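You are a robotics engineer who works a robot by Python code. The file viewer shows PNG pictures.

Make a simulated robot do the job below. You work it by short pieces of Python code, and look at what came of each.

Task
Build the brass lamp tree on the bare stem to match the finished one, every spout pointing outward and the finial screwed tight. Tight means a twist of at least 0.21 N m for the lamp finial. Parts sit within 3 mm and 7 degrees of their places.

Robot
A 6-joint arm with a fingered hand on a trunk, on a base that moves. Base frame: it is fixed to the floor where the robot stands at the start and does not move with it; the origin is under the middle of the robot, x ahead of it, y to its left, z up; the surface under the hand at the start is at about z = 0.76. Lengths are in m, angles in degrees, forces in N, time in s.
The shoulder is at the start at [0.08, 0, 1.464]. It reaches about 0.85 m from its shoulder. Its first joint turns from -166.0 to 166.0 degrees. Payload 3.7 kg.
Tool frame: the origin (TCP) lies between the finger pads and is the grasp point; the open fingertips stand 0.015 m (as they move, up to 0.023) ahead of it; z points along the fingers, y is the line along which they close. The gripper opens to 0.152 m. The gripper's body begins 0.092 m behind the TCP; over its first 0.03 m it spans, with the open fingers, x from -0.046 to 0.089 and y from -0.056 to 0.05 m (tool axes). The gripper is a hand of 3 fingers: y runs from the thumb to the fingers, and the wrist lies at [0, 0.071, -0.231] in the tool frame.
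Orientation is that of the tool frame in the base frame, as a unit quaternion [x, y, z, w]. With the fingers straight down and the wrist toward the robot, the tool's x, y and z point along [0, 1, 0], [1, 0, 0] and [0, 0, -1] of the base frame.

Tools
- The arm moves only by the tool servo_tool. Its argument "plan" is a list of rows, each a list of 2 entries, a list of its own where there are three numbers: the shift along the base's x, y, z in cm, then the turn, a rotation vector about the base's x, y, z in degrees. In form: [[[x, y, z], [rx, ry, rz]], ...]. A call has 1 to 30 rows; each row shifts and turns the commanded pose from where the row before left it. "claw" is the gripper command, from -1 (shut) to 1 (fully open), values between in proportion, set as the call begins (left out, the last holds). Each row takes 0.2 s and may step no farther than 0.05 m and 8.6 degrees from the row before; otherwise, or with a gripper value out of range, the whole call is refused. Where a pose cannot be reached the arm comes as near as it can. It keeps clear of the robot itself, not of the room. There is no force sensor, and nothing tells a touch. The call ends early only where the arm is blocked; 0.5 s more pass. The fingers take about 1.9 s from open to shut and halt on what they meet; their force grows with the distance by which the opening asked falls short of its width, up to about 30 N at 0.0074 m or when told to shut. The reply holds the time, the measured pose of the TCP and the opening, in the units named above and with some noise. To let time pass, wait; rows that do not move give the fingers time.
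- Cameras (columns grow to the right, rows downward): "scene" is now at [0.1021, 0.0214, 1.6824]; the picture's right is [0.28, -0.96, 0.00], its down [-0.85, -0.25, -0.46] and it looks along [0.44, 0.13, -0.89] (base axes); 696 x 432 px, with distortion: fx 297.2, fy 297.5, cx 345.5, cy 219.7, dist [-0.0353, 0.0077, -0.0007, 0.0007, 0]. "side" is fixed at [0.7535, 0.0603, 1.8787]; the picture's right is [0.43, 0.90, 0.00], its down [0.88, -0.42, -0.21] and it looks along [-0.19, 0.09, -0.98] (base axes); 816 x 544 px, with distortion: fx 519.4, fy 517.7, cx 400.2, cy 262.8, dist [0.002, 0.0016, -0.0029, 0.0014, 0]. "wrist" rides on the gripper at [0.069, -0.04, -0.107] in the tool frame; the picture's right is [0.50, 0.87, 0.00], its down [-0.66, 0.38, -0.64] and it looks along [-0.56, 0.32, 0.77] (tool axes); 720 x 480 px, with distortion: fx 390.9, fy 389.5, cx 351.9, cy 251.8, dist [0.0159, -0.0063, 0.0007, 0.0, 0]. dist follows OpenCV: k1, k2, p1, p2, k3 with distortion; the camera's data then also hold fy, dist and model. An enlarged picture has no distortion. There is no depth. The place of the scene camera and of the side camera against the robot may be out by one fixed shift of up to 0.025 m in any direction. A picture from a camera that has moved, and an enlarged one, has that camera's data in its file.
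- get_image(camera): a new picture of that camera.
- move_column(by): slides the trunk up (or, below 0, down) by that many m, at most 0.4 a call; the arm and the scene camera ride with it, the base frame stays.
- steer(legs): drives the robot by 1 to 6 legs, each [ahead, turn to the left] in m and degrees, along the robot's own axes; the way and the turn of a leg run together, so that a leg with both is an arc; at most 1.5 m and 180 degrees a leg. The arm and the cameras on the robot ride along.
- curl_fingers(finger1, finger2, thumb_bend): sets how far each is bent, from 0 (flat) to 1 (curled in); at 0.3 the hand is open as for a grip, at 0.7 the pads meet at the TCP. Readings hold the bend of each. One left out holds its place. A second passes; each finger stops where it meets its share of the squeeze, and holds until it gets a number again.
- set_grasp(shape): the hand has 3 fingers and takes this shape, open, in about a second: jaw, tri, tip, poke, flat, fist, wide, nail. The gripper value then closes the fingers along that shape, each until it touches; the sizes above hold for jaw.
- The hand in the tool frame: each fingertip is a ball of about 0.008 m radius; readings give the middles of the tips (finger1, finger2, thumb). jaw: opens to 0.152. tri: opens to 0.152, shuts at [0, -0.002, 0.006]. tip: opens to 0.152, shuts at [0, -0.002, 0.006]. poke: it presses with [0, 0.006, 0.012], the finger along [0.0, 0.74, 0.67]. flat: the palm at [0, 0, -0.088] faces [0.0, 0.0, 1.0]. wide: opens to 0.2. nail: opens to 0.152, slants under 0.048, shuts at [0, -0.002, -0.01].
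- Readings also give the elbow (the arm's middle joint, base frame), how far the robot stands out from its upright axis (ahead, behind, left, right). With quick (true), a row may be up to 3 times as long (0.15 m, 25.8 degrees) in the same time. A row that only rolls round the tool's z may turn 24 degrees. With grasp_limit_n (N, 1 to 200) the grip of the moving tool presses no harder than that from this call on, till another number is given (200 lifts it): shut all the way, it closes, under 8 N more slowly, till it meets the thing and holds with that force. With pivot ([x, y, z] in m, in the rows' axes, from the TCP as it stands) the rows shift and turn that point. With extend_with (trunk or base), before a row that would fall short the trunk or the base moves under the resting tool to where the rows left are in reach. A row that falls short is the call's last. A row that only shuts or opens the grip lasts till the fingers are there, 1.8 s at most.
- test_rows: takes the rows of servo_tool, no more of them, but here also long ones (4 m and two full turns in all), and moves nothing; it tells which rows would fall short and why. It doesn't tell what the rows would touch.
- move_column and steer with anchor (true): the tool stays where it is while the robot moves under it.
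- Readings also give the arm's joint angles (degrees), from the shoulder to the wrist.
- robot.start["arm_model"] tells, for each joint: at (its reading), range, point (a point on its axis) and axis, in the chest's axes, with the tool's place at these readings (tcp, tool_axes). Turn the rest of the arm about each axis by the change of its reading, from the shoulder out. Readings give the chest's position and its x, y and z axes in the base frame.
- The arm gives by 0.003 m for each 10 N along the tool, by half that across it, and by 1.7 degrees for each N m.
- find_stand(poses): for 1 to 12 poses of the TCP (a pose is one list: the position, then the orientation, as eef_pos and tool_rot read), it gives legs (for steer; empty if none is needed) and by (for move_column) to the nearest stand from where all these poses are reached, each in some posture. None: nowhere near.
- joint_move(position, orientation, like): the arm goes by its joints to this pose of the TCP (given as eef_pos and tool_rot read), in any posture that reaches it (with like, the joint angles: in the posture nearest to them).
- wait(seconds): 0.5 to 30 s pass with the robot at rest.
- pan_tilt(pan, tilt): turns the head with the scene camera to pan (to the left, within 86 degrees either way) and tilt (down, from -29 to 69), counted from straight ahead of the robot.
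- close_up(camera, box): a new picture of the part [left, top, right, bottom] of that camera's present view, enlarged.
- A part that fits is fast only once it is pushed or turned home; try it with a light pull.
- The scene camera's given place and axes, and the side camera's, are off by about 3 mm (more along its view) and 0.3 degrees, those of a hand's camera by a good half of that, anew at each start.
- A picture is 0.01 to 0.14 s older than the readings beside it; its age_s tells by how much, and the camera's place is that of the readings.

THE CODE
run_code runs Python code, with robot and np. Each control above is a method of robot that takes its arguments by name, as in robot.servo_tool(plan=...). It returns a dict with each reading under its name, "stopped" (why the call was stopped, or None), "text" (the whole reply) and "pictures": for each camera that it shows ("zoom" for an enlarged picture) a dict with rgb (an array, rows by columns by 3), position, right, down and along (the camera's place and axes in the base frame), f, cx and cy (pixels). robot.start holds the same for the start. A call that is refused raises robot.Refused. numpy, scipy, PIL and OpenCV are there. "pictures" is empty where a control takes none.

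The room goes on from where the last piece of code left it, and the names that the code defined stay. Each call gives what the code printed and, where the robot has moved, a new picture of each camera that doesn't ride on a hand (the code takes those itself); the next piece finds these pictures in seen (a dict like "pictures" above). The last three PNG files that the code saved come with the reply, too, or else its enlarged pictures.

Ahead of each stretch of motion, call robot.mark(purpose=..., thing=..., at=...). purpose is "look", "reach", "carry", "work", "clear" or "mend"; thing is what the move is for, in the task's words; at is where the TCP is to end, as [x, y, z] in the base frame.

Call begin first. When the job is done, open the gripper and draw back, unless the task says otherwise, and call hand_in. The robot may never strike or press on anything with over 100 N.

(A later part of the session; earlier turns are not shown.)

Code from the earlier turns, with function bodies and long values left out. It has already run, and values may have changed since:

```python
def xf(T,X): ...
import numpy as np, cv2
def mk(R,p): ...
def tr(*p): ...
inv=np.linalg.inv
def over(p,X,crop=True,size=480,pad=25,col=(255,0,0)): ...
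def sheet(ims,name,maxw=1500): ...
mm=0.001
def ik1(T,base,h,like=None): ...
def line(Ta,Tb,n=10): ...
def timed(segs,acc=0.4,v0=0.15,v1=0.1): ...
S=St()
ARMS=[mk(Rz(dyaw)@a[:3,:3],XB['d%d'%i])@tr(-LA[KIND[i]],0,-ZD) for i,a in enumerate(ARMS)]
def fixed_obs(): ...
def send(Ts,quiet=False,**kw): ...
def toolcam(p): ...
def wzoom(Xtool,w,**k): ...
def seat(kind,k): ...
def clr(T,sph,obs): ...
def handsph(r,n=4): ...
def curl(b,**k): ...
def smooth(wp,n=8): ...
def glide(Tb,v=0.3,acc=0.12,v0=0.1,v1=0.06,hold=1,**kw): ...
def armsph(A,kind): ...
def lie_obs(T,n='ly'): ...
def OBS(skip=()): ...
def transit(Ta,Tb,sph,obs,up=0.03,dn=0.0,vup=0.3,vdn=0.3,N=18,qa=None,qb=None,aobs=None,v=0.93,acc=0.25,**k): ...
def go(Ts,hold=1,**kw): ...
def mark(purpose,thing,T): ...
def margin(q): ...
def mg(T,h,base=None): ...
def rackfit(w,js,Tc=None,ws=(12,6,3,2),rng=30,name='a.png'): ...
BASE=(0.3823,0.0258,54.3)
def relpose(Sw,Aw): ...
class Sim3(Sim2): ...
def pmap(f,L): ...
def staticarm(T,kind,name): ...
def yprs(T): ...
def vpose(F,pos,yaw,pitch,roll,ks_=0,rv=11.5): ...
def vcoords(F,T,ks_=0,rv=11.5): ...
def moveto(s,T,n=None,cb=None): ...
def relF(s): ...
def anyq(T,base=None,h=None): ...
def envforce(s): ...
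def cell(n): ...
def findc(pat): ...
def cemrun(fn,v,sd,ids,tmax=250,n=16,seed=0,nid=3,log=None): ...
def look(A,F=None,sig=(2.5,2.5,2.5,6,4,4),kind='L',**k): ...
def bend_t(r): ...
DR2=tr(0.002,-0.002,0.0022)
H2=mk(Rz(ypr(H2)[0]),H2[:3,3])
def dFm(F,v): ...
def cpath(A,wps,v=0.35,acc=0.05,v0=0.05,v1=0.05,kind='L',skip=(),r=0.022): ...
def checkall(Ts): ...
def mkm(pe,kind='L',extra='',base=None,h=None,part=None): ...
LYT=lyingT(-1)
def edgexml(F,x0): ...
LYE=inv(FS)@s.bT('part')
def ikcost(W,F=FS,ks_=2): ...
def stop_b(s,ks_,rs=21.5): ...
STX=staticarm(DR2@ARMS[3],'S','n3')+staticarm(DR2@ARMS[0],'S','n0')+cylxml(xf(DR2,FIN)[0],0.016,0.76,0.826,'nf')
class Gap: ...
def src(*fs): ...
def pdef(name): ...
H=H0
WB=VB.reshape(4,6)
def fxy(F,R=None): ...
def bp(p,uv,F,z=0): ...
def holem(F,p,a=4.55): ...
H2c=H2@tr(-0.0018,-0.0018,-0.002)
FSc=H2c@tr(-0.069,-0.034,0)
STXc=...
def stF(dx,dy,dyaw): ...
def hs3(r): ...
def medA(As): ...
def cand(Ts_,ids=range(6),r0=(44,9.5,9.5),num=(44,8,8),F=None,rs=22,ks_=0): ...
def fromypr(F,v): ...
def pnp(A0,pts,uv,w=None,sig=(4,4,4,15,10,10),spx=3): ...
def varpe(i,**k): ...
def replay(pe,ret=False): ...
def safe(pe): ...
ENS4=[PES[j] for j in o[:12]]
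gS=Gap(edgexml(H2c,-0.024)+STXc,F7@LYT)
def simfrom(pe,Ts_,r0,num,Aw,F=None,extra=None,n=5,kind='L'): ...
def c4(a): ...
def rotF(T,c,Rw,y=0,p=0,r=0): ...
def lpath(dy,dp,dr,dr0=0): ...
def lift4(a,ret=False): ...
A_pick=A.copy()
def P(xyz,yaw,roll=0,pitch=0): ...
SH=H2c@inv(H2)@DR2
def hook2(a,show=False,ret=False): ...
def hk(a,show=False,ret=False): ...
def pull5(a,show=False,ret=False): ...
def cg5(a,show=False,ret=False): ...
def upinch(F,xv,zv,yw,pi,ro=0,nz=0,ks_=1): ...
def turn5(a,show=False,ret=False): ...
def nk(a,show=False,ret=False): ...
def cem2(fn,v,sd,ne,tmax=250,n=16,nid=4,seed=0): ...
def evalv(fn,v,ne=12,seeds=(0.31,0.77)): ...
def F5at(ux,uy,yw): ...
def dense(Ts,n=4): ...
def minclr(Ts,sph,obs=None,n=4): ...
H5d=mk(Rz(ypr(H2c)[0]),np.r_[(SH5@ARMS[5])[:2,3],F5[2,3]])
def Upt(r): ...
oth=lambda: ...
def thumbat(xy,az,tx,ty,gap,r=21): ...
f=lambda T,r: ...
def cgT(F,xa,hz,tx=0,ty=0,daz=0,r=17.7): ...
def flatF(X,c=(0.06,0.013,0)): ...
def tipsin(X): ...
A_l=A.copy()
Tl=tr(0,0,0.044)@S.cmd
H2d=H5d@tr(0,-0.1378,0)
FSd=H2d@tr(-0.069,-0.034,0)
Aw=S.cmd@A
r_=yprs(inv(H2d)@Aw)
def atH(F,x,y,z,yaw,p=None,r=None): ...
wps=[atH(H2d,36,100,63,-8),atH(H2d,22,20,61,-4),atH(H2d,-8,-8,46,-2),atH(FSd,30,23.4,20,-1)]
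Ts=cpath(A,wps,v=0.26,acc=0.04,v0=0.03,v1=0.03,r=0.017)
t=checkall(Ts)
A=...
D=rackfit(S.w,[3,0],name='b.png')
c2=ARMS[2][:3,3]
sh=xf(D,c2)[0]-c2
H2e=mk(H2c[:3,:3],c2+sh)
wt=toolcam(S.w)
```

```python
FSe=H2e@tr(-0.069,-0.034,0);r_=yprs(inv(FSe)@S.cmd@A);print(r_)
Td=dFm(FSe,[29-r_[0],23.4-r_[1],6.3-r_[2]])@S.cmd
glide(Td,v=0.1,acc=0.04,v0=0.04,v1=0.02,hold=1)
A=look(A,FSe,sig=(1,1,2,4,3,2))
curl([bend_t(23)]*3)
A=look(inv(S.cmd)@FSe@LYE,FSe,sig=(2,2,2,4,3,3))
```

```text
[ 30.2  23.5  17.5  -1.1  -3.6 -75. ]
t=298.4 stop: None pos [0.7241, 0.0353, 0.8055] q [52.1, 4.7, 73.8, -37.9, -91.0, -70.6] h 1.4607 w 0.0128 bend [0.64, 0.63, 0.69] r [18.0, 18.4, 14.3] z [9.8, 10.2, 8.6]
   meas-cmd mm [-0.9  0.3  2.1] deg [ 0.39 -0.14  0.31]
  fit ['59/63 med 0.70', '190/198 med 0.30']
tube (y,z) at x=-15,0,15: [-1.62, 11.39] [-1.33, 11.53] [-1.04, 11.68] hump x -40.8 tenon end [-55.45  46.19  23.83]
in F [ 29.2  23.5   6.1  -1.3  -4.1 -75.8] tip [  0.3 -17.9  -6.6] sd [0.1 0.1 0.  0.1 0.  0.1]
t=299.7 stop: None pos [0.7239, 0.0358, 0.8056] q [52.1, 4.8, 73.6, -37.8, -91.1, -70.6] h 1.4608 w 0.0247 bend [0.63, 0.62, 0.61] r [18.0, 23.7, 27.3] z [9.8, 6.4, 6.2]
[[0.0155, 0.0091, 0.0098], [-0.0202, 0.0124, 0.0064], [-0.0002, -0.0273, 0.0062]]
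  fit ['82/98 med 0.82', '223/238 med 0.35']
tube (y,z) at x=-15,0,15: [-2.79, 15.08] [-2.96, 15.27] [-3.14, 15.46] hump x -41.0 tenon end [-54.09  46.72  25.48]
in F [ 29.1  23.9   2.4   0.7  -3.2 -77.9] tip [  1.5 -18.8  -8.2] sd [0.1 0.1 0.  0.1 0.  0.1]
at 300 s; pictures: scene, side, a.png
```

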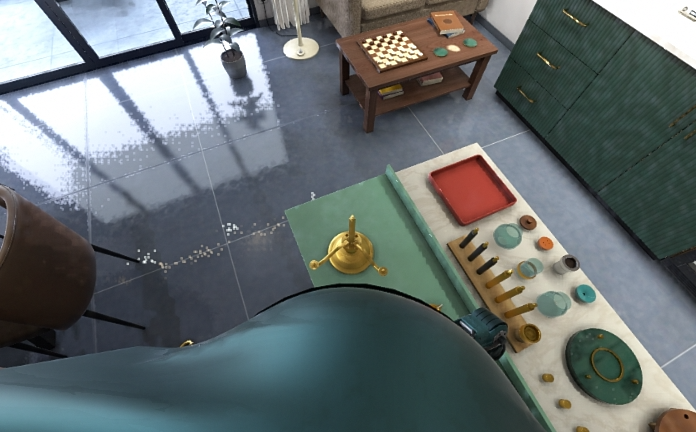

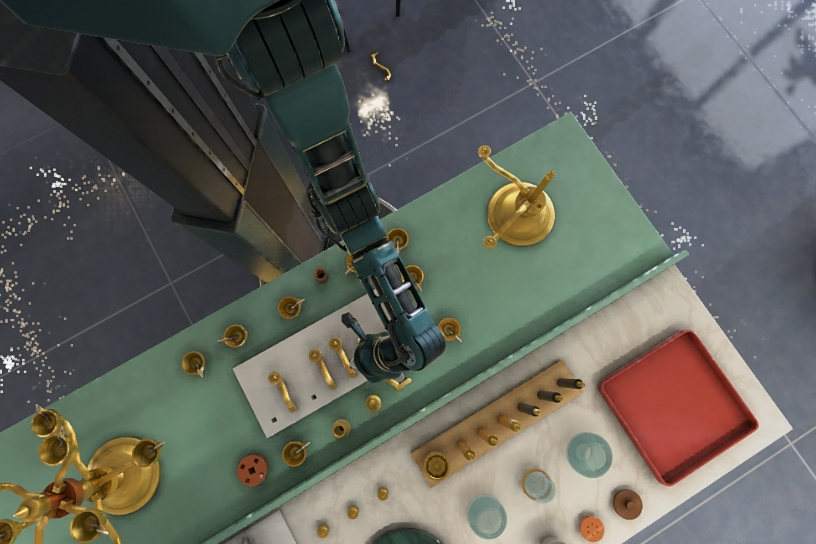

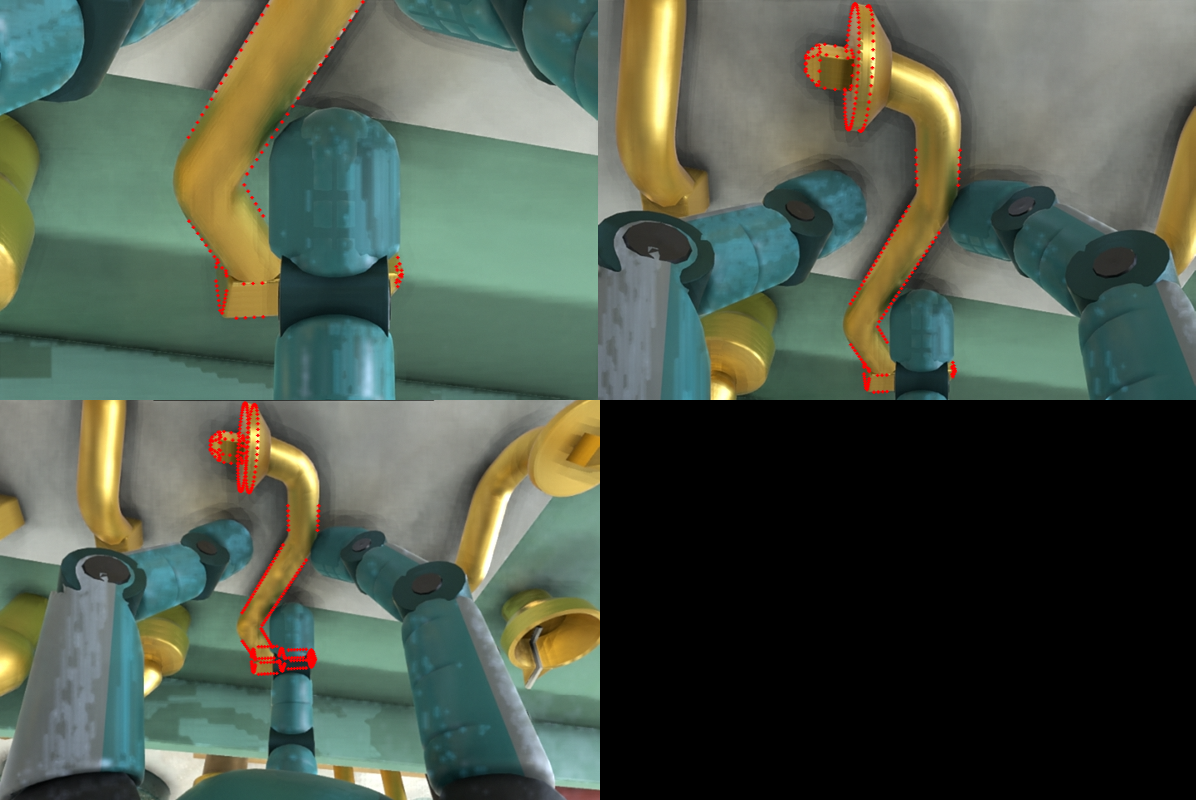

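```python
A5e=S.cmd@A
print({k:v for k,v in S.r.items() if k not in('pictures','text','joint angles','fingertips')})
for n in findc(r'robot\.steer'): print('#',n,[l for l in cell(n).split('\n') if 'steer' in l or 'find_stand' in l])
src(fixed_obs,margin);pdef('vfk')
G7=inv(A_pick);print(vcoords(np.eye(4),G7,0))
```

```text
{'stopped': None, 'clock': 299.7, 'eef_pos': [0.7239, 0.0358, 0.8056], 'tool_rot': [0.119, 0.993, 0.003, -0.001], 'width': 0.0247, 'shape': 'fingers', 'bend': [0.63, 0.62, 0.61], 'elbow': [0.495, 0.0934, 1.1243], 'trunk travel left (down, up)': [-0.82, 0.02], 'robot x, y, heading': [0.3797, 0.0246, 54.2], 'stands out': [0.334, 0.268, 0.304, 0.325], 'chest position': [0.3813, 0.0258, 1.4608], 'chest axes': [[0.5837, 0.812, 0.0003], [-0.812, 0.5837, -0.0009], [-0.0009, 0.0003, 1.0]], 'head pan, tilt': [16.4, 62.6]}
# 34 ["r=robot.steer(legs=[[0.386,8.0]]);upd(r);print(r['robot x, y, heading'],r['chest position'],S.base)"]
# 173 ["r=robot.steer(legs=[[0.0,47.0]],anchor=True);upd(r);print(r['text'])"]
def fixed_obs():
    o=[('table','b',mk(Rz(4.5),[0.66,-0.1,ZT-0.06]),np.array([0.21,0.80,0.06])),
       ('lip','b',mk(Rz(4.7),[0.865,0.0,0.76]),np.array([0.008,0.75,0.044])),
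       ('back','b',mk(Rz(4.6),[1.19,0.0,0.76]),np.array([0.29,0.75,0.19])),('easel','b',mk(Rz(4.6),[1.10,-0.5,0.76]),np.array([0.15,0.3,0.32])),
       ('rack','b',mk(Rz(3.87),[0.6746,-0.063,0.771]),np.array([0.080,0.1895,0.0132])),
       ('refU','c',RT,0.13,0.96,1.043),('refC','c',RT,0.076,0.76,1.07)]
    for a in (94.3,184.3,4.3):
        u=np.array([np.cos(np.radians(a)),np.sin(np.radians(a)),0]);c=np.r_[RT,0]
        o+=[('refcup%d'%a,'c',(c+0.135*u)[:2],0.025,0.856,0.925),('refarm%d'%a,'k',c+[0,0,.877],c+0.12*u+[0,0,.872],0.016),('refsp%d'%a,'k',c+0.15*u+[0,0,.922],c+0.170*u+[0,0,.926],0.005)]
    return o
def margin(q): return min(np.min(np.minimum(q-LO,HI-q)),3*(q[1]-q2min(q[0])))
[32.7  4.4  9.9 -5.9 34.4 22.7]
at 300 s; pictures: none, as the robot has not moved
```

```python
def mgs(T,base,hs=(1.479,1.42,1.36)): 
    v=[min(mg(T,h_,base),mg(tr(0,0,0.03)@T,h_,base)) for h_ in hs];return max(v),hs[int(np.argmax(v))]
print('here',[[mgs(seat('L',k)@vpose(np.eye(4),[31,2,10],-3,p_,ro,0),BASE) for p_,ro in((34,23),(30,15),(28,8),(26,0),(26,-10))] for k in(0,1)])
edge=lambda y:0.455-0.079*(y+0.1)
for hd in(54,30,0,-30):
  for y in(0.1,0.2,0.3,0.4,0.5,0.6):
    x=edge(y)-0.075;print(hd,y,round(x,3),[mgs(seat('L',k)@G7,(x,y,hd)) for k in(0,1)],[mgs(vpose(FSc,w[:3],*w[3:],0),(x,y,hd),(1.46,))[0] for w in WB])
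```

```text
here [[(8, 1.42), (5, 1.42), (4, 1.42), (0, 1.42), (-99, 1.479)], [(7, 1.36), (13, 1.42), (16, 1.42), (20, 1.42), (25, 1.42)]]
54 0.1 0.364 [(16, 1.479), (6, 1.479)] [0, -99, 16, 42]
54 0.2 0.356 [(10, 1.479), (0, 1.479)] [-99, -99, -99, 35]
54 0.3 0.348 [(10, 1.479), (-3, 1.36)] [-99, -99, -99, -99]
54 0.4 0.341 [(14, 1.479), (10, 1.42)] [-99, -99, -99, -99]
54 0.5 0.333 [(8, 1.479), (8, 1.479)] [-99, -99, -99, -99]
54 0.6 0.325 [(-3, 1.479), (34, 1.479)] [-99, -99, -99, -99]
30 0.1 0.364 [(16, 1.479), (9, 1.42)] [17, -99, 15, 44]
30 0.2 0.356 [(9, 1.479), (5, 1.479)] [-99, -99, 14, 34]
30 0.3 0.348 [(9, 1.479), (-2, 1.479)] [-99, -99, -99, 3]
30 0.4 0.341 [(12, 1.479), (1, 1.42)] [-99, -99, -99, -99]
30 0.5 0.333 [(11, 1.479), (-3, 1.36)] [-99, -99, -99, -99]
30 0.6 0.325 [(-3, 1.479), (6, 1.36)] [-99, -99, -99, -99]
0 0.1 0.364 [(5, 1.42), (10, 1.36)] [16, 7, 17, 9]
0 0.2 0.356 [(10, 1.479), (9, 1.479)] [7, -99, 13, 36]
0 0.3 0.348 [(8, 1.479), (1, 1.479)] [-99, -99, -99, 26]
0 0.4 0.341 [(10, 1.479), (-4, 1.36)] [-99, -99, -99, -99]
0 0.5 0.333 [(14, 1.479), (4, 1.479)] [-99, -99, -99, -99]
0 0.6 0.325 [(1, 1.479), (-12, 1.36)] [-99, -99, -99, -99]
-30 0.1 0.364 [(6, 1.42), (-99, 1.479)] [19, 11, 22, 5]
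-30 0.2 0.356 [(14, 1.479), (7, 1.42)] [10, -99, 15, 32]
-30 0.3 0.348 [(9, 1.479), (3, 1.479)] [-99, -99, 0, 34]
-30 0.4 0.341 [(10, 1.479), (-4, 1.36)] [-99, -99, -99, -99]
-30 0.5 0.333 [(13, 1.479), (6, 1.42)] [-99, -99, -99, -99]
-30 0.6 0.325 [(8, 1.479), (7, 1.479)] [-99, -99, -99, -99]
at 300 s; pictures: none, as the robot has not moved
```

```python
W0v=WB[0];A_cl0=fromypr(FSc,[26.0,18.7,6.6,1.3,-3.3,-77.9]);T_w0=vpose(FSc,W0v[:3],*W0v[3:],0);XS=edgexml(H2c,-0.024)+STXc
finS=[o for o in OBS() if o[0] in('fin','lip','bal','a0b','a0t0','a0t1','a3b','a3t0','a3t1','a3d','a0d')];hs44=hs3([44,9,9])
def rg2(a,ret=False,show=False):
    i,v,nz=a;W=np.reshape(v,(-1,6));Ts_=[vpose(FSc,w[:3],*w[3:],0) for w in W];k=ikcost(np.r_[[W0v],W],FSc,0)
    if k>20: return [45]
    g=min(clr(T,hs44,finS)[0] for a_,b_ in zip([T_w0]+Ts_[:-1],Ts_) for T in line(a_,b_,2)[1:]);pe=ENS4[i]
    m=mkm(pe,extra=XS);s=Sim3(m,anyq(T_w0),[44,15,9],Aw=dFm(FSc,[nz*1.5,-nz*1.5,0])@A_cl0).setup(pe[1]['cfg']);s.Tc=T_w0;s.F=FSc;s.curl([44,8,8],0.2,10);Fm=[0];o=[]
    for T in Ts_: moveto(s,T,6,lambda i,s_:Fm.append(envforce(s_)));o.append(relF(s))
    s.step(0.1)
    if ret: return s,np.array(o)
    r=relF(s);b=stop_b(s,0,24);vc=vcoords(s.bT('part'),s.tool(),0)
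    c=(r[5]/7)**2+(b[1]/1.2)**2+((vc[0]-29.5)/2.5)**2+(max(0,27-b[2])/1)**2+(max(0,b[2]-30)/2)**2+max(Fm)+(max(0,7-g)/2)**2+(max(0,vc[5]-8)/4)**2+(max(0,-10-vc[5])/4)**2+(max(0,vc[4]-37)/3)**2+k
    return np.r_[10*np.log1p(c/10),r,b,vc,g]
v0=np.array([25.5,14,21.5,-30,-4.3,-18, 28,23.3,24.5,10,44,0.5, 32.5,15,22,-12,52,8]);print(rg2((0,v0,0)).round(1))
v,sd,lg=cemrun(rg2,v0,np.array([3,3,3,8,6,7]*3,float),np.arange(12),tmax=250,n=24,nid=3)
```

```text
[ 15.7  37.1  16.2  38.5  -6.5  15.5 -16.    5.1  -3.6  24.6  29.    3.2   6.4  -3.3  37.2  25.    9.1]
best 7.6 med 26.7 [25.8, 13.7, 21.2, -28.5, -4.9, -15.8, 28.2, 25.4, 24.0, 4.7, 45.6, -1.4, 29.0, 14.2, 21.2, -20.5, 53.3, 4.2]
best 5.5 med 19.5 [24.1, 13.6, 22.2, -27.3, 1.1, -14.4, 28.6, 20.7, 25.5, 7.0, 50.5, -5.1, 26.7, 12.6, 19.6, -24.6, 52.9, 13.0]
best 5.6 med 17.8 [23.7, 14.1, 25.0, -30.2, 2.9, -14.1, 29.2, 21.9, 25.3, 6.6, 52.6, -5.5, 30.0, 11.5, 19.3, -21.2, 50.8, 9.8]
best 6.4 med 13.7 [23.7, 12.3, 26.3, -31.7, 4.3, -18.3, 29.8, 26.4, 26.6, 5.0, 47.9, -4.5, 25.3, 12.7, 20.9, -20.6, 49.8, 6.6]
best 4.3 med 10.0 [24.2, 13.6, 28.4, -29.8, 9.6, -18.3, 28.5, 19.7, 25.0, 6.7, 50.0, -4.0, 22.3, 10.1, 19.2, -21.1, 47.3, 4.6]
best 5.9 med 13.8 [21.9, 11.8, 29.5, -30.9, 10.4, -19.7, 29.3, 18.1, 23.4, 8.9, 50.5, -4.9, 19.0, 11.2, 17.3, -18.9, 45.1, 1.7]
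best 3.1 med 10.2 [22.0, 9.6, 34.3, -28.2, 6.6, -18.3, 28.2, 15.5, 24.1, 12.0, 46.2, -4.7, 17.5, 11.0, 17.7, -20.5, 49.5, 2.8]
best 6.3 med 15.3 [23.3, 13.1, 30.7, -24.7, 6.9, -18.4, 28.9, 13.6, 25.0, 12.8, 45.5, -2.9, 18.4, 10.2, 20.5, -18.7, 51.3, 4.9]
best 1.0 med 7.8 [25.0, 14.5, 28.3, -26.9, 2.7, -20.7, 26.0, 16.4, 27.4, 14.6, 42.2, -5.3, 20.8, 10.3, 20.4, -17.8, 50.6, 2.3]
best 5.0 med 11.8 [26.8, 13.2, 24.8, -25.7, 0.7, -20.1, 23.8, 14.4, 28.0, 14.9, 42.5, -7.1, 20.6, 10.0, 21.7, -19.5, 49.0, 5.8]
best 5.5 med 14.1 [26.9, 10.2, 24.5, -29.5, 3.1, -19.2, 24.6, 12.4, 26.5, 18.5, 45.1, -4.9, 17.5, 9.5, 23.8, -17.5, 52.6, 7.1]
best 3.7 med 9.2 [23.8, 11.5, 24.3, -31.0, -0.5, -16.8, 25.5, 15.8, 28.5, 15.8, 45.1, -6.2, 16.3, 9.5, 22.4, -18.5, 51.5, 3.9]
best 4.5 med 10.9 [24.6, 11.1, 24.0, -25.3, -1.4, -16.4, 25.2, 16.8, 26.7, 16.2, 44.8, -8.0, 18.5, 8.7, 24.5, -19.9, 54.4, 4.9]
best 2.5 med 9.9 [24.6, 7.2, 29.1, -21.1, -0.9, -13.5, 23.0, 18.1, 24.7, 19.1, 43.8, -10.5, 20.9, 9.5, 24.4, -19.1, 55.8, 3.0]
best 3.3 med 12.2 [25.4, 8.4, 28.6, -21.6, 4.9, -16.6, 22.9, 19.9, 26.4, 17.3, 48.7, -4.2, 21.6, 10.6, 24.6, -19.8, 58.0, 3.6]
at 300 s; pictures: none, as the robot has not moved
```

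```python
VB2=np.array([24.3,11,26,-27,2,-17, 25,17,26.5,15,45,-6, 19.5,9.5,22.5,-19,52,4]);print(np.array(pmap(rg2,[(i,VB2,0) for i in range(0,12,2)])).round(1))
EXTRA=lie_obs(FSe@tr(0.0005,0.0004,0)@LYE)
Th=vpose(FSc,[24.5,21.5,27],-12,2,6,0);qb=ik1(Th,BASE,H,np.array([70,15,60,25,-95,55.]));print(qb.round(0))
Ts=transit(S.cmd,Th,handsph(0.026),OBS(),up=0.022,dn=0.008,clear=0.015,mg=10,qb=qb,N=14);print(len(Ts));print([(T[:3,3]*1000).round(0).tolist() for T in Ts[::3]]);print(S.Q[::3].round(0));t=checkall(Ts);print(minclr(Ts[3:],handsph(0.026)),clr(Th,hs3([44,21,21]),OBS()))
```

```text
[[  2.9  25.1  10.2  39.  -11.5  15.4  -2.2   4.5  -0.8  25.4  28.3  -0.9   5.8  -6.1  36.7   8.   13.9]
 [  1.6  24.4  10.4  38.7  -9.2  15.3  -3.6   5.1  -0.1  25.9  28.8  -0.4   6.2  -8.3  37.2   9.9  13.9]
 [  1.   25.   10.9  38.   -7.9  14.7  -3.3   4.5  -0.2  26.8  27.9  -1.    6.8  -9.7  37.9   9.8  13.9]
 [  1.1  25.   10.6  38.3 -10.4  14.9  -1.5   4.5  -0.8  26.4  28.1  -1.4   6.6  -7.1  37.2   7.4  13.9]
 [  1.1  25.2  10.9  38.2  -8.7  14.8  -2.5   4.4  -0.6  26.4  27.8  -1.4   6.5  -8.8  37.5   8.8  13.9]
 [ 10.6  26.7  10.   38.5 -20.2  15.1  -3.2   3.2  -4.7  25.5  26.8  -1.7   5.9   2.3  36.6   6.6  13.9]]
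[  70.   18.   60.   26. -100.   52.]
rows 23 margin 10 q4min 60 q2min 1 maxdq 7 tilt 23 zmax 0.838 {'lyt1': '1@0', 'lyt2': '2@0', 'rack': '3@0', 'lyt0': '8@0', 'lyt3': '14@0'}
24
[[725.0, 35.0, 803.0], [726.0, 35.0, 828.0], [732.0, 36.0, 835.0], [743.0, 37.0, 838.0], [757.0, 37.0, 838.0], [767.0, 35.0, 836.0], [775.0, 30.0, 834.0], [779.0, 25.0, 830.0]]
[[  52.    5.   73.  -38.  -91.  -70.]
 [  53.    3.   81.  -37.  -97.  -69.]
 [  55.    2.   85.  -29. -102.  -51.]
 [  58.    1.   87.  -19. -105.  -30.]
 [  60.    2.   86.   -8. -105.   -8.]
 [  63.    5.   83.    4. -105.   13.]
 [  66.   10.   76.   15. -105.   33.]
 [  69.   16.   65.   24. -103.   50.]]
test: every row is in reach
(13.8, 'lyt0', 20.0) (np.float64(11.0), 'lyt0')
at 300 s; pictures: scene, side
```

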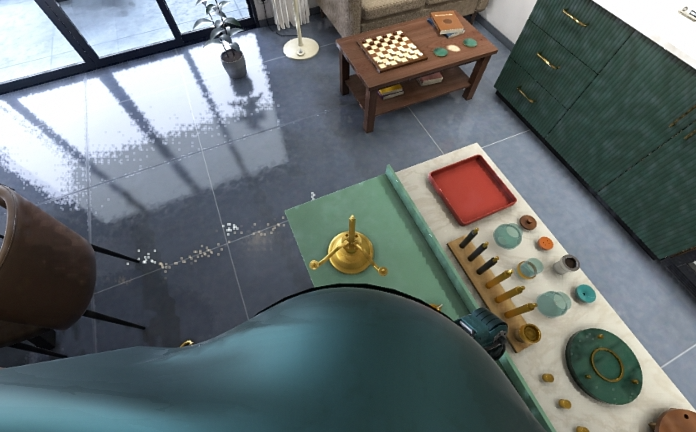

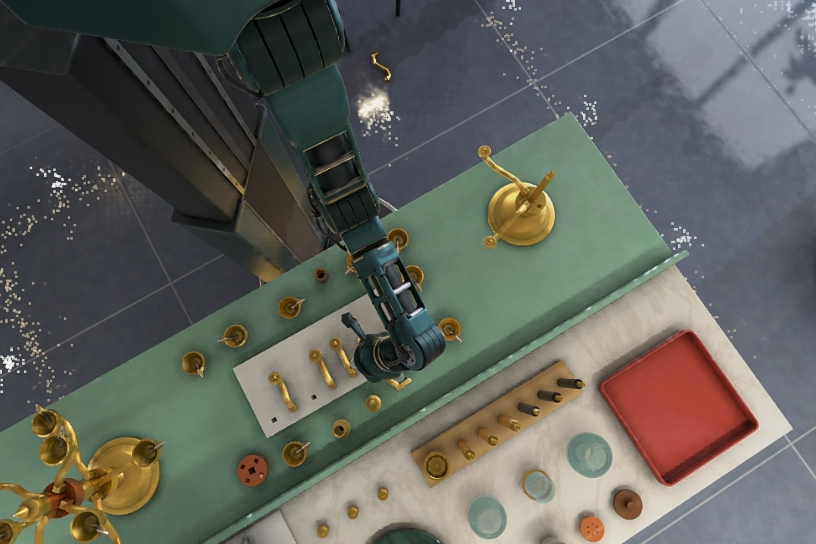

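```python
mark('mend','long arm',T_w0)
go([S.cmd,tr(0,0,0.003)@S.cmd]+Ts[1:],hold=0,grasp_limit_n=10) if Ts[1][2,3]-S.cmd[2,3]>0.0045 else go(Ts,hold=0,grasp_limit_n=10)
curl([bend_t(44),bend_t(21),bend_t(21)])
A=look(inv(S.cmd)@FSc@tr(0.0005,0.0004,0)@LYE,FSc,sig=(2.5,2.5,2.5,3,2,3))
p=wzoom(xf(inv(S.cmd)@H2c,np.array([[-35,-70,0],[15,-70,0],[15,30,0],[-35,30,0]])*mm),S.w);Ti=inv(S.cmd)
X=np.concatenate([holem(Ti@H2c,p)[0],holem(Ti@H2c@tr(0,-0.0459,0),p)[0],xf(Ti@H2c,np.c_[np.full(40,-0.024),np.linspace(-0.1,0.05,40),np.zeros(40)])]);sheet([over(p,X,crop=False,size=500)],'b.png')
```

```text
t=304.9 stop: None pos [0.7796, 0.0245, 0.8195] q [70.3, 18.0, 59.7, 25.7, -100.1, 51.6] h 1.4604 w 0.0256 bend [0.62, 0.62, 0.62] r [23.4, 23.7, 23.9] z [7.4, 6.4, 5.9]
   meas-cmd mm [ 1.  -0.2 -0.5] deg [0.23 0.11 0.17]
t=306.1 stop: None pos [0.7791, 0.0247, 0.8196] q [70.3, 17.8, 59.9, 25.7, -100.2, 51.5] h 1.4604 w 0.038 bend [0.54, 0.63, 0.63] r [38.7, 22.7, 22.0] z [6.3, 6.8, 5.6]
[[0.0338, 0.0188, 0.0063], [-0.0196, 0.0114, 0.0068], [0.0, -0.022, 0.0056]]
  fit ['114/153 med 0.40', '121/144 med 0.29']
tube (y,z) at x=-15,0,15: [-8.71, 27.18] [1.95, 27.68] [12.6, 28.18] hump x -11.7 tenon end [ 28.21 -39.3   32.99]
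in F [ 30.8  22.9   7.6   0.7  -2.8 -78.4] tip [  3.  -20.   -2.5] sd [0.1 0.2 0.  0.2 0.  0.1]
at 306 s; pictures: scene, side, a.png, b.png
```

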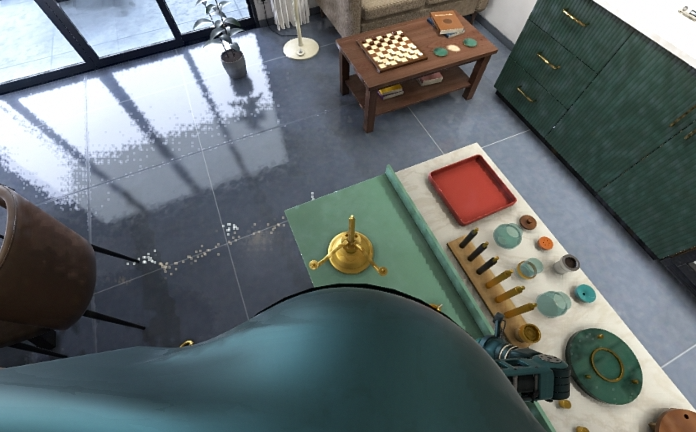

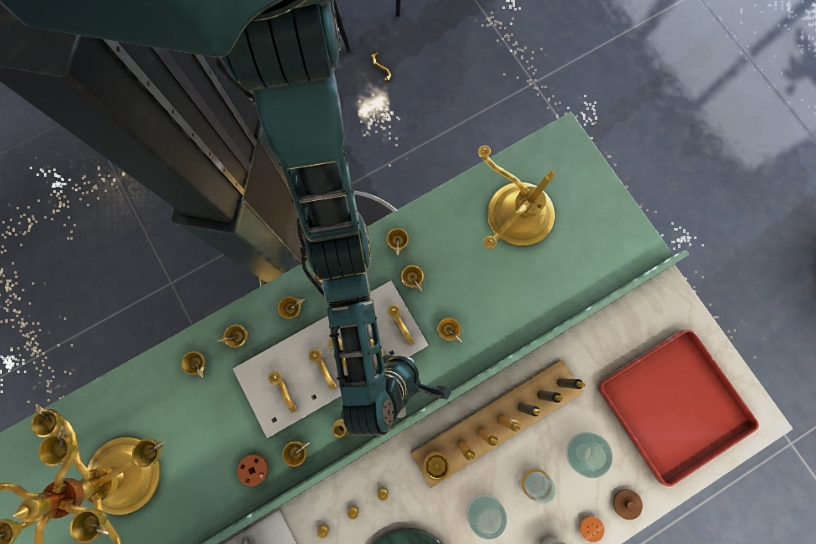

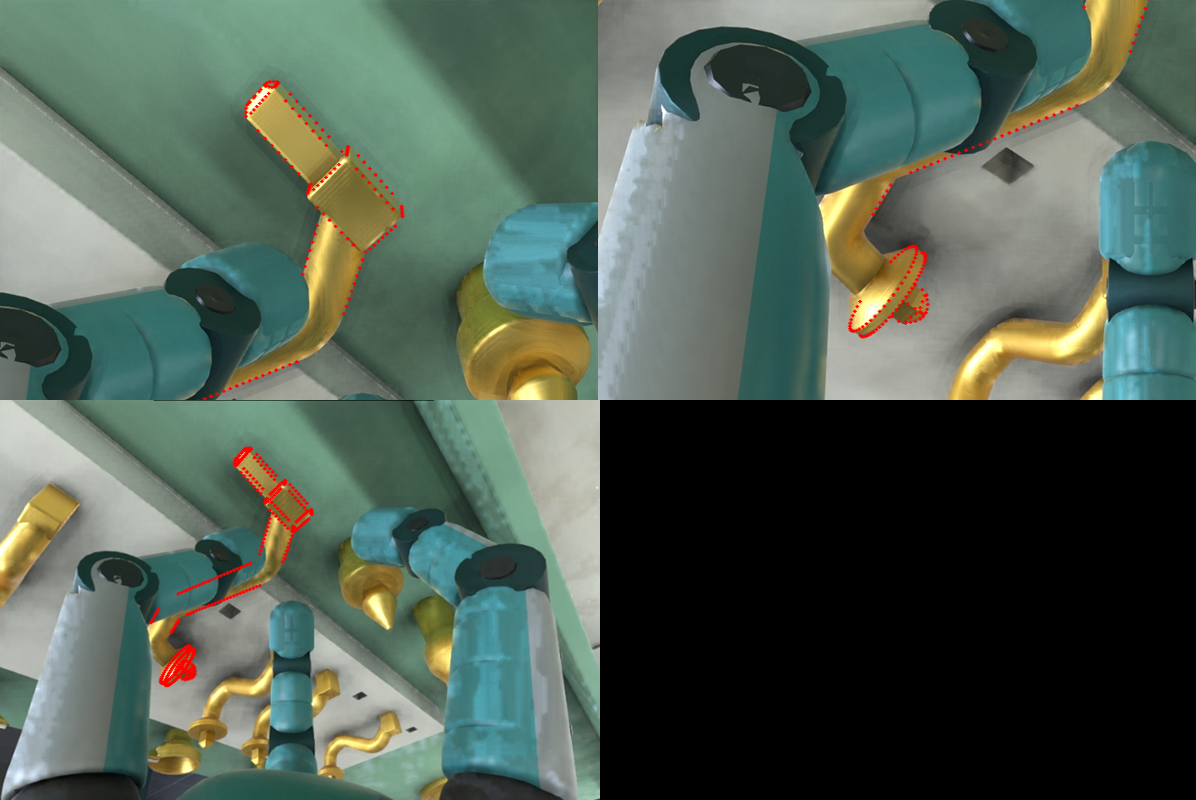

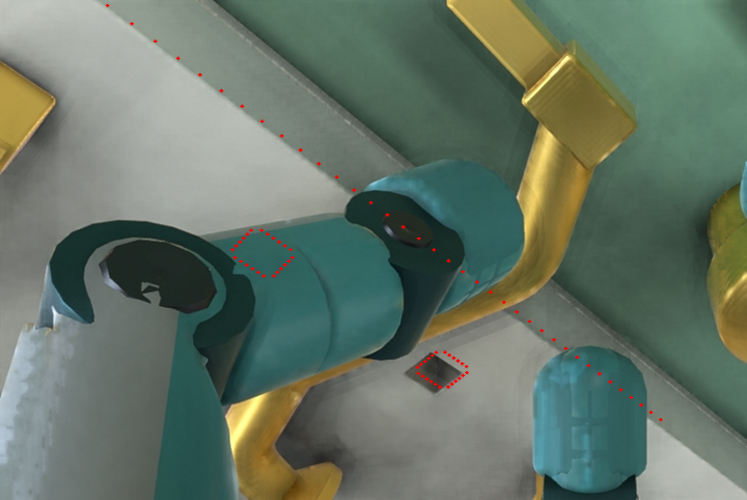

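```python
def setstation(H2n):
    global H2c,FSc,STXc,XS,gS,T_w0,SH
    H2c=H2n;FSc=H2c@tr(-0.069,-0.034,0);SH=H2c@inv(H2)@DR2
    STXc=staticarm(SH@ARMS[3],'S','n3')+staticarm(SH@ARMS[0],'S','n0')+STX[STX.index('<body name="nf"'):];XS=edgexml(H2c,-0.024)+STXc;gS=Gap(XS,FSc@LYE);T_w0=vpose(FSc,W0v[:3],*W0v[3:],0)
Aw=S.cmd@A;setstation(H2c@tr(0.0013,0,0.0014));print(yprs(inv(FSc)@Aw))
FR=stF(0.6,-0.5,0);Wp0=vpose(FR,W0v[:3],*W0v[3:],0);Wm=vpose(FR,[24.5,21.5,7.5],-12,2,8,0)
Ts=timed([(smooth([S.cmd,Wm,Wp0]),0.3)],acc=0.1,v0=0.08,v1=0.05)
send(Ts+[Ts[-1]]);print((xf(inv(FSc)@S.cmd,S.tips)*1000).round(1))
A=look(inv(S.cmd)@dFm(FSc,[-0.7,-2.5,0])@Aw,FSc,sig=(2,2,2,3,2,3));Aw=S.cmd@A;r_=yprs(inv(FSc)@Aw)
if abs(r_[2]-5.5)<3 and abs(r_[5]+78)<5:
    curl([bend_t(44),0.70,0.70]);print((xf(inv(FSc)@S.cmd,S.tips)*1000).round(1))
    A=look(inv(S.cmd)@dFm(FSc,[-2,-2,1])@Aw,FSc,sig=(3,3,3,4,3,3))
```

```text
[ 29.5  22.9   6.2   0.7  -2.8 -78.4]
t=308.0 stop: None pos [0.7783, 0.0335, 0.785] q [62.9, 20.2, 48.8, 18.7, -88.1, 57.3] h 1.4604 w 0.0429 bend [0.51, 0.63, 0.63] r [43.7, 22.7, 22.0] z [6.1, 6.8, 5.6]
   meas-cmd mm [ 0.8  0.5 -1.8] deg [ 0.23 -0.02 -0.11]
[[-25.6  23.6  -4.3]
 [ 32.2  32.1  -0.8]
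 [ 24.5  -4.6 -10.4]]
  fit ['156/184 med 0.30', '155/176 med 0.30']
tube (y,z) at x=-15,0,15: [2.8, -2.49] [12.44, -1.99] [22.08, -1.5] hump x -14.8 tenon end [ 23.81 -31.88  -5.17]
in F [ 30.1  20.4   5.4   3.9  -3.3 -78. ] tip [  4.9 -23.9  -5.3] sd [0.1 0.2 0.1 0.2 0.  0.1]
t=309.3 stop: None pos [0.778, 0.0336, 0.7847] q [62.9, 20.2, 48.7, 18.7, -88.1, 57.3] h 1.4604 w 0.0316 bend [0.51, 0.65, 0.7] r [43.7, 14.8, 3.5] z [6.1, 7.5, 4.7]
[[0.0381, 0.0215, 0.0061], [-0.0133, 0.0065, 0.0075], [0.0003, -0.0035, 0.0047]]
[[-25.6  23.6  -4.3]
 [ 27.9  25.9  -3.5]
 [ 18.2  11.9  -4.9]]
  fit ['153/171 med 0.44', '132/148 med 0.37']
tube (y,z) at x=-15,0,15: [1.9, -6.51] [12.2, -7.01] [22.5, -7.5] hump x -11.9 tenon end [ 27.65 -29.75  -8.21]
in F [ 27.   19.4   9.3   2.8  -0.6 -75. ] tip [  0.5 -23.9  -2.2] sd [0.1 0.2 0.1 0.2 0.  0.1]
at 309 s; pictures: scene, side, a.png
```

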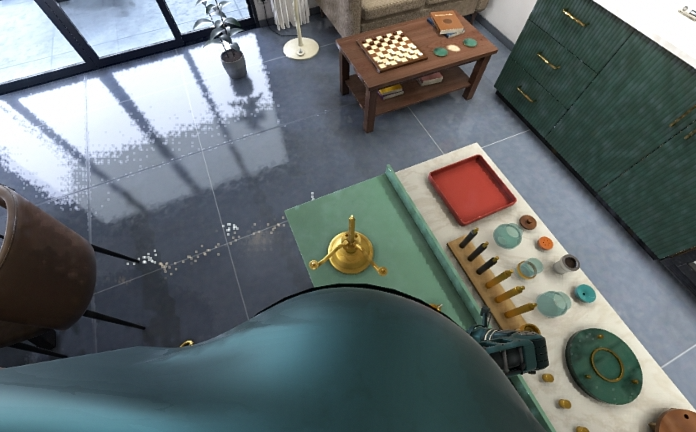

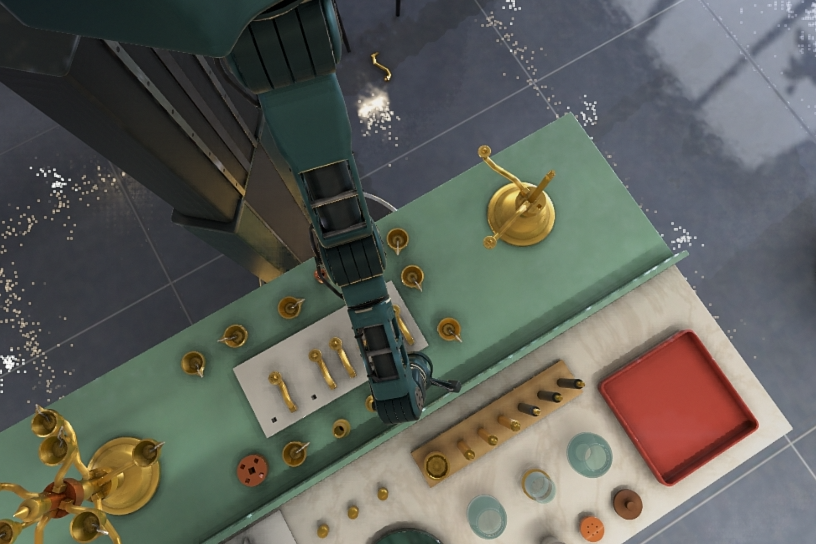

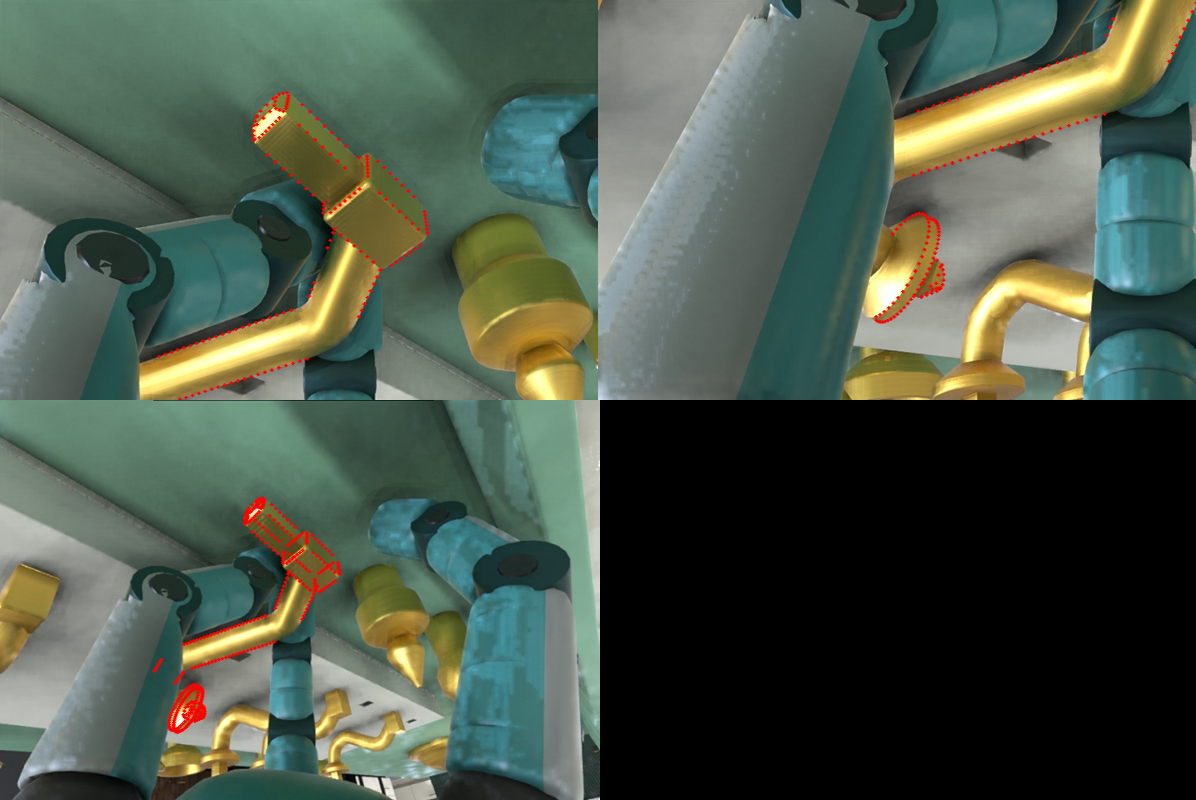

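```python
W2s=VB2.reshape(3,6);Wq=[vpose(FR,w[:3],*w[3:],0) for w in W2s];Aw=S.cmd@A
def predict(Ts_,r0,num,ids=range(0,12,2),n=6):
    def f(i):
        s=simfrom(ENS4[i],[],r0,num,tr(0,0,0.0007)@S.cmd@A);o=[]
        for T in Ts_: moveto(s,T,n);o.append(s.A())
        return o
    R_=pmap(f,list(ids))
    for k,T in enumerate(Ts_): print([yprs(inv(FSc)@T@r[k]).round(0).astype(int).tolist() for r in R_])
    return [medA([r[k] for r in R_]) for k in range(len(Ts_))]
Ap=predict(Wq,[44,13,7],[44,8,8]);print(minclr([S.cmd]+Wq,hs44,finS,n=6),[mg(T,H) for T in Wq])
mark('mend','long arm',Wq[2])
glide(Wq[0],v=0.35,acc=0.1,v0=0.06,v1=0.1,hold=1);print(S.tips.round(4).tolist())
A=look(Ap[0],FSc,sig=(3,3,3,8,4,4));r_=yprs(inv(FSc)@S.cmd@A);r0_=yprs(inv(FSc)@S.cmd@Ap[0])
if np.abs(r_-r0_).max()<15:
    glide(Wq[1],v=0.5,acc=0.1,v0=0.1,v1=0.08,hold=1);print(S.tips.round(4).tolist())
    A=look(Ap[1],FSc,sig=(3,3,3,12,5,6))
```

```text
[[30, 18, 45, -4, 24, -59], [30, 19, 45, -4, 24, -59], [30, 18, 45, -5, 24, -59], [30, 19, 45, -5, 24, -59], [30, 18, 45, -5, 24, -59], [29, 18, 44, -4, 24, -60]]
[[32, 24, 42, -12, 21, -38], [32, 23, 42, -13, 20, -32], [32, 24, 40, -12, 20, -42], [32, 25, 41, -13, 20, -39], [32, 25, 40, -12, 20, -42], [31, 24, 40, -13, 20, -37]]
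[[24, 7, 38, -14, 15, 20], [25, 7, 38, -14, 16, 22], [26, 8, 38, -12, 15, 10], [25, 7, 38, -14, 15, 18], [25, 8, 38, -12, 15, 14], [26, 8, 38, -13, 15, 14]]
(6.7, 'lip', 0.0) [15, 18, 52]
t=313.0 stop: None pos [0.7752, 0.032, 0.8179] q [84.4, 17.9, 51.9, 46.6, -99.3, 44.3] h 1.4604 w 0.0342 bend [0.51, 0.69, 0.7] r [43.7, 7.9, 9.3] z [6.1, 9.1, 7.0]
   meas-cmd mm [ 0.6  1.1 -2.1] deg [0.05 0.04 0.03]
[[0.0381, 0.0215, 0.0061], [-0.0067, 0.0042, 0.0091], [0.0001, -0.0093, 0.007]]
  fit ['38/159 med 0.68', '32/188 med 0.90']
tube (y,z) at x=-15,0,15: [-0.86, -10.61] [5.17, -20.93] [11.2, -31.26] hump x -20.1 tenon end [ 19.33 -33.96   6.76]
in F [ 41.4  15.2  37.7  -9.5  30.3 -68.8] tip [  2.5 -19.3  38.7] sd [0.6 0.5 0.1 0.4 0.1 0.2]
t=316.6 stop: None pos [0.7694, 0.0293, 0.821] q [92.1, 4.9, 65.6, 37.6, -95.9, -14.5] h 1.4604 w 0.0342 bend [0.51, 0.69, 0.7] r [43.7, 8.5, 9.3] z [6.1, 8.9, 7.0]
   meas-cmd mm [ 0.4  1.  -2. ] deg [-0.07  0.08  0.22]
[[0.0381, 0.0215, 0.0061], [-0.0071, 0.0046, 0.0089], [0.0001, -0.0093, 0.007]]
  fit ['124/132 med 0.50', '80/112 med 0.39']
tube (y,z) at x=-15,0,15: [-18.98, -6.75] [9.46, -6.93] [37.9, -7.12] hump x -2.6 tenon end [16.41 10.09 41.21]
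in F [ 29.3  24.8  41.1 -15.   20.2 -43.2] tip [-15.    5.9  21.3] sd [0.1 0.1 0.1 0.2 0.1 0.1]
at 317 s; pictures: scene, side, a.png
```

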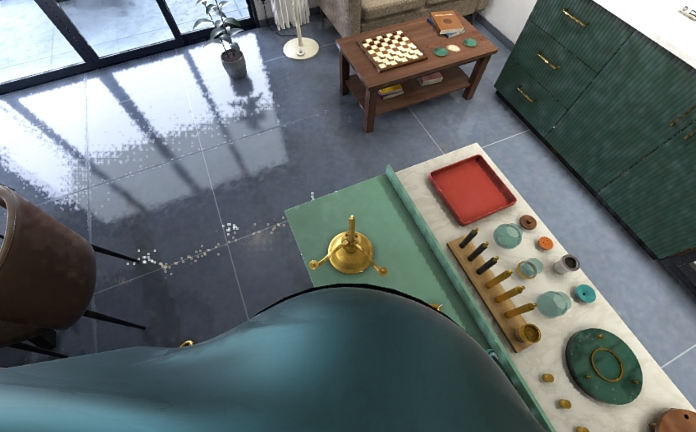

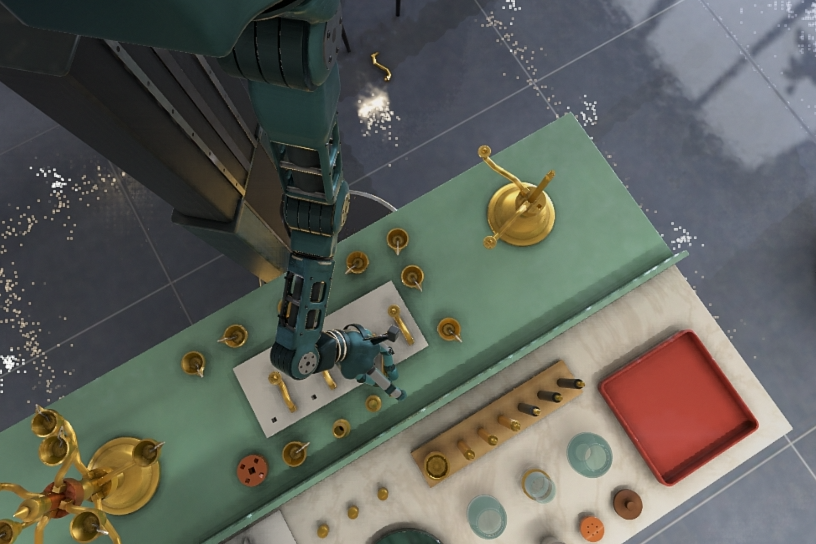

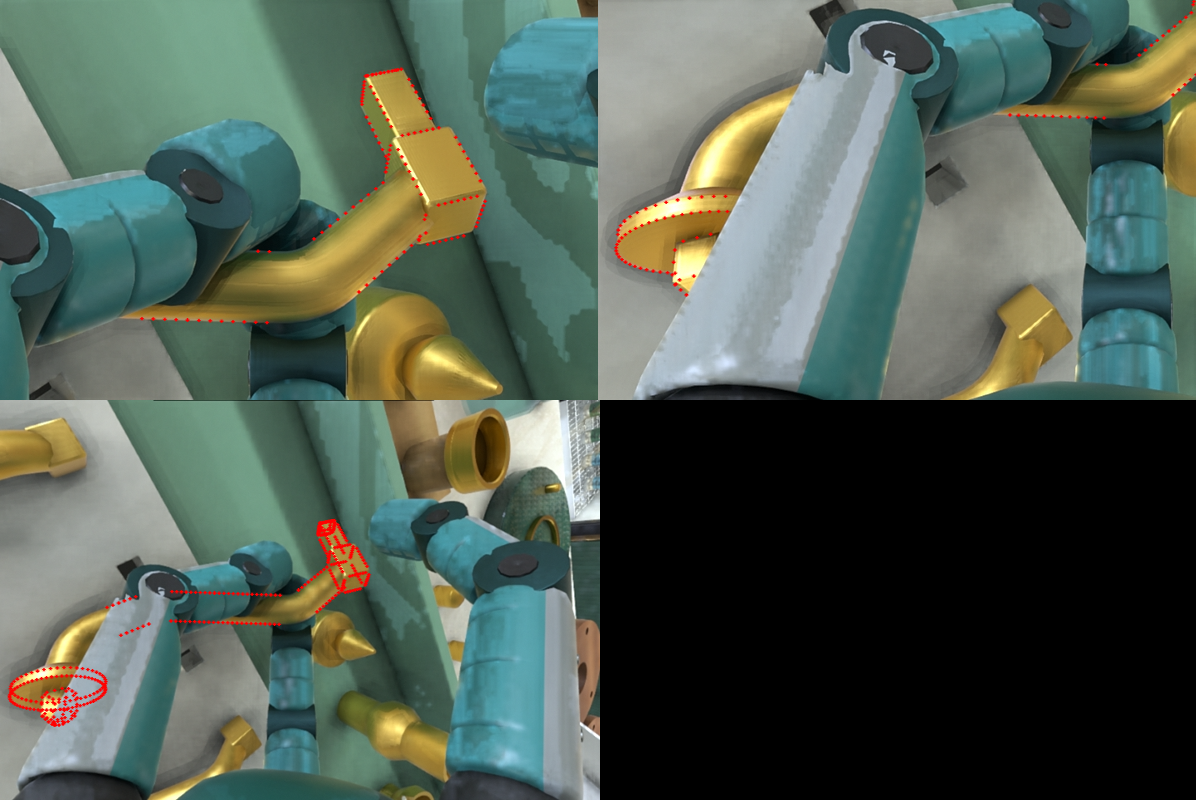

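```python
Aw_=tr(0,0,0.0007)@S.cmd@A;RELMAX=8
def c4(a):
    i,v,nz=a;T=vpose(FSc,v[:3],*v[3:6],0);k=mg(T,H)
    if k<8: return [40]
    s=simfrom(ENS4[i],[T],[44,9,9],[44,8,8],Aw_,n=6);r=relF(s);b=stop_b(s,0,24);vc=vcoords(s.bT('part'),s.tool(),0);g=min(gS(T,[44,9,9],('n0','n3','nf')).values())
    c=(r[5]/6)**2+(b[1]/1.2)**2+((vc[0]-29.5)/2.5)**2+(max(0,27-b[2])/1)**2+(max(0,b[2]-30)/2)**2+max(s.Fm)+(max(0,6-g)/2)**2+(max(0,vc[5]-RELMAX)/4)**2+(max(0,vc[4]-38)/3)**2
    return np.r_[10*np.log1p(c/10),r,b,vc,g]
v0=vcoords(FSc,Wq[2],0);print(v0,c4((0,v0,0)).round(1))
v,sd,lg=cemrun(c4,v0,np.array([3,3,2,5,3,5.]),np.arange(12),tmax=70,n=24)
print(np.array(pmap(c4,[(i,v,0) for i in range(12)])).round(1))
```

```text
[ 20.1   9.   22.5 -19.   52.    4. ] [ 15.2  21.2   7.1  37.4 -14.   15.6  30.2   7.8   3.7  26.5  31.6  -6.2   9.6  -4.   34.3 -25.   13.5]
best 11.1 med 15.8 [19.2, 10.8, 23.1, -12.6, 49.8, 8.1]
best 9.0 med 13.9 [21.7, 12.4, 22.9, -12.6, 48.4, -1.4]
best 7.4 med 10.9 [21.6, 14.4, 22.0, -8.7, 48.2, -6.1]
best 7.1 med 10.3 [25.0, 15.1, 22.0, -9.9, 48.8, -8.1]
best 2.6 med 8.0 [25.3, 15.6, 21.5, -13.0, 48.0, -18.5]
best 3.9 med 6.4 [26.3, 16.5, 22.4, -13.4, 48.4, -21.0]
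best 2.2 med 5.7 [27.5, 18.0, 21.7, -12.6, 48.5, -25.8]
[[  2.1  29.5  25.   35.7 -22.9  12.8   1.4   7.7  -0.   26.3  32.8  -7.5  10.    4.1  34.3 -28.6  12.3]
 [  2.5  29.6  25.2  35.8 -23.9  12.9   0.3   7.8  -0.6  26.3  33.   -7.5   9.9   5.   34.2 -27.8  12.3]
 [  2.3  29.6  25.2  35.8 -23.2  12.9  -1.9   7.8  -0.5  26.2  32.8  -6.9   9.5   4.3  34.  -25.4  12.3]
 [  1.8  29.9  24.7  35.2 -21.3  12.5   3.5   7.3   0.9  26.7  32.   -7.8  10.6   2.7  34.8 -30.4  12.3]
 [  0.8  31.1  25.   35.4 -20.4  12.6   0.6   6.3   0.2  26.4  30.9  -7.9   9.8   1.7  34.4 -27.3  12.3]
 [  2.3  29.9  24.6  35.  -21.1  12.3   5.6   7.2   1.1  27.   31.9  -8.3  11.1   2.7  35.  -32.5  12.3]
 [  1.4  29.8  24.9  35.1 -22.2  12.3   3.    7.4   0.3  27.1  32.2  -7.9  10.8   3.6  35.  -30.1  12.3]
 [  2.1  29.5  24.7  35.2 -21.1  12.5   3.8   7.6   0.9  26.9  32.3  -7.9  10.7   2.6  34.8 -30.7  12.3]
 [  2.9  30.   24.5  35.  -21.2  12.3   7.4   7.    1.2  26.9  31.7  -8.6  11.3   2.8  35.1 -34.2  12.3]
 [  5.6  32.5  25.7  35.1 -23.5  12.5  -8.8   5.2  -2.5  26.1  30.2  -6.8   8.6   4.5  33.8 -18.6  12.3]
 [  2.4  31.6  25.1  35.4 -24.2  12.6  -1.6   5.9  -1.6  26.3  31.   -7.8   9.6   5.4  34.4 -26.   12.3]
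 [  3.6  33.1  25.3  35.8 -20.9  12.9  -5.1   4.6  -1.1  25.3  29.4  -7.4   8.2   1.9  33.9 -21.8  12.3]]
at 317 s; pictures: none, as the robot has not moved
```

```python
A_cl5=fromypr(FSc,[27,19.4,10,2.8,-0.6,-75])
def cont(i,Ts_):
    pe=ENS4[i];m=mkm(pe,extra=XS);s=Sim3(m,anyq(Wp0),[44,13,7],Aw=A_cl5).setup(pe[1]['cfg']);s.Tc=Wp0;s.F=FSc;s.curl([44,8,8],0.3,10)
    for T in [Wq[0],Wq[1]]+Ts_: moveto(s,T,7)
    s.step(0.1);return s
def both(v):
    T=vpose(FSc,v[:3],*v[3:],0);f=lambda s:np.r_[relF(s),stop_b(s,0,24),vcoords(s.bT('part'),s.tool(),0)[3:]]
    a=np.array(pmap(lambda i:f(cont(i,[T])),range(0,12,2)));b=np.array(pmap(lambda i:f(simfrom(ENS4[i],[T],[44,9,9],[44,8,8],Aw_,n=6)),range(0,12,2)));print(v,'\n  cont',np.median(a,0).round(1),a[:,5].round(0),'\n  rest',np.median(b,0).round(1),b[:,5].round(0))
for v_ in[(24,14,22.5,-13,49,-5),(25,15.5,22,-13,49,-10),(26,17,22,-13,49,-5),(26,17,22,-18,49,0)]: both(v_)
```

```text
(24, 14, 22.5, -13, 49, -5) 
  cont [ 29.6  15.   37.8 -14.8  14.5   4.8   3.3  -0.4  25.9   0.6  34.4 -10.2] [ 9.  7.  3.  7.  3. -0.] 
  rest [ 25.7  15.6  37.7 -18.5  15.1  21.5   7.1  -0.2  26.8   4.6  35.2 -27.6] [21. 17. 21. 22. 23. 22.]
(25, 15.5, 22, -13, 49, -10) 
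  cont [ 30.9  17.6  37.2 -16.4  14.    1.1   3.3  -0.3  26.    0.9  34.8 -11.6] [ 4.  2. -0.  3. -1. -4.] 
  rest [ 27.   18.4  37.  -20.2  14.4  18.    7.1  -0.2  26.9   5.   35.7 -29.3] [16. 13. 18. 18. 20. 18.]
(26, 17, 22, -13, 49, -5) 
  cont [ 31.7  17.8  37.4 -16.8  14.2   3.4   3.3  -1.2  25.9   2.7  34.8  -9.2] [6. 5. 2. 4. 2. 0.] 
  rest [ 27.6  18.8  37.4 -20.7  14.7  18.4   7.3  -1.5  27.2   6.8  36.2 -25.1] [18. 14. 19. 18. 21. 19.]
(26, 17, 22, -18, 49, 0) 
  cont [ 31.   16.5  37.3 -17.   14.2   8.2   3.6  -0.   26.2  -0.9  34.6  -8. ] [12. 11.  6. 12.  5.  4.] 
  rest [ 27.1  17.2  37.1 -20.6  14.8  24.    7.4   0.2  27.    3.   35.  -24.5] [23. 20. 24. 24. 25. 26.]
at 317 s; pictures: none, as the robot has not moved
```

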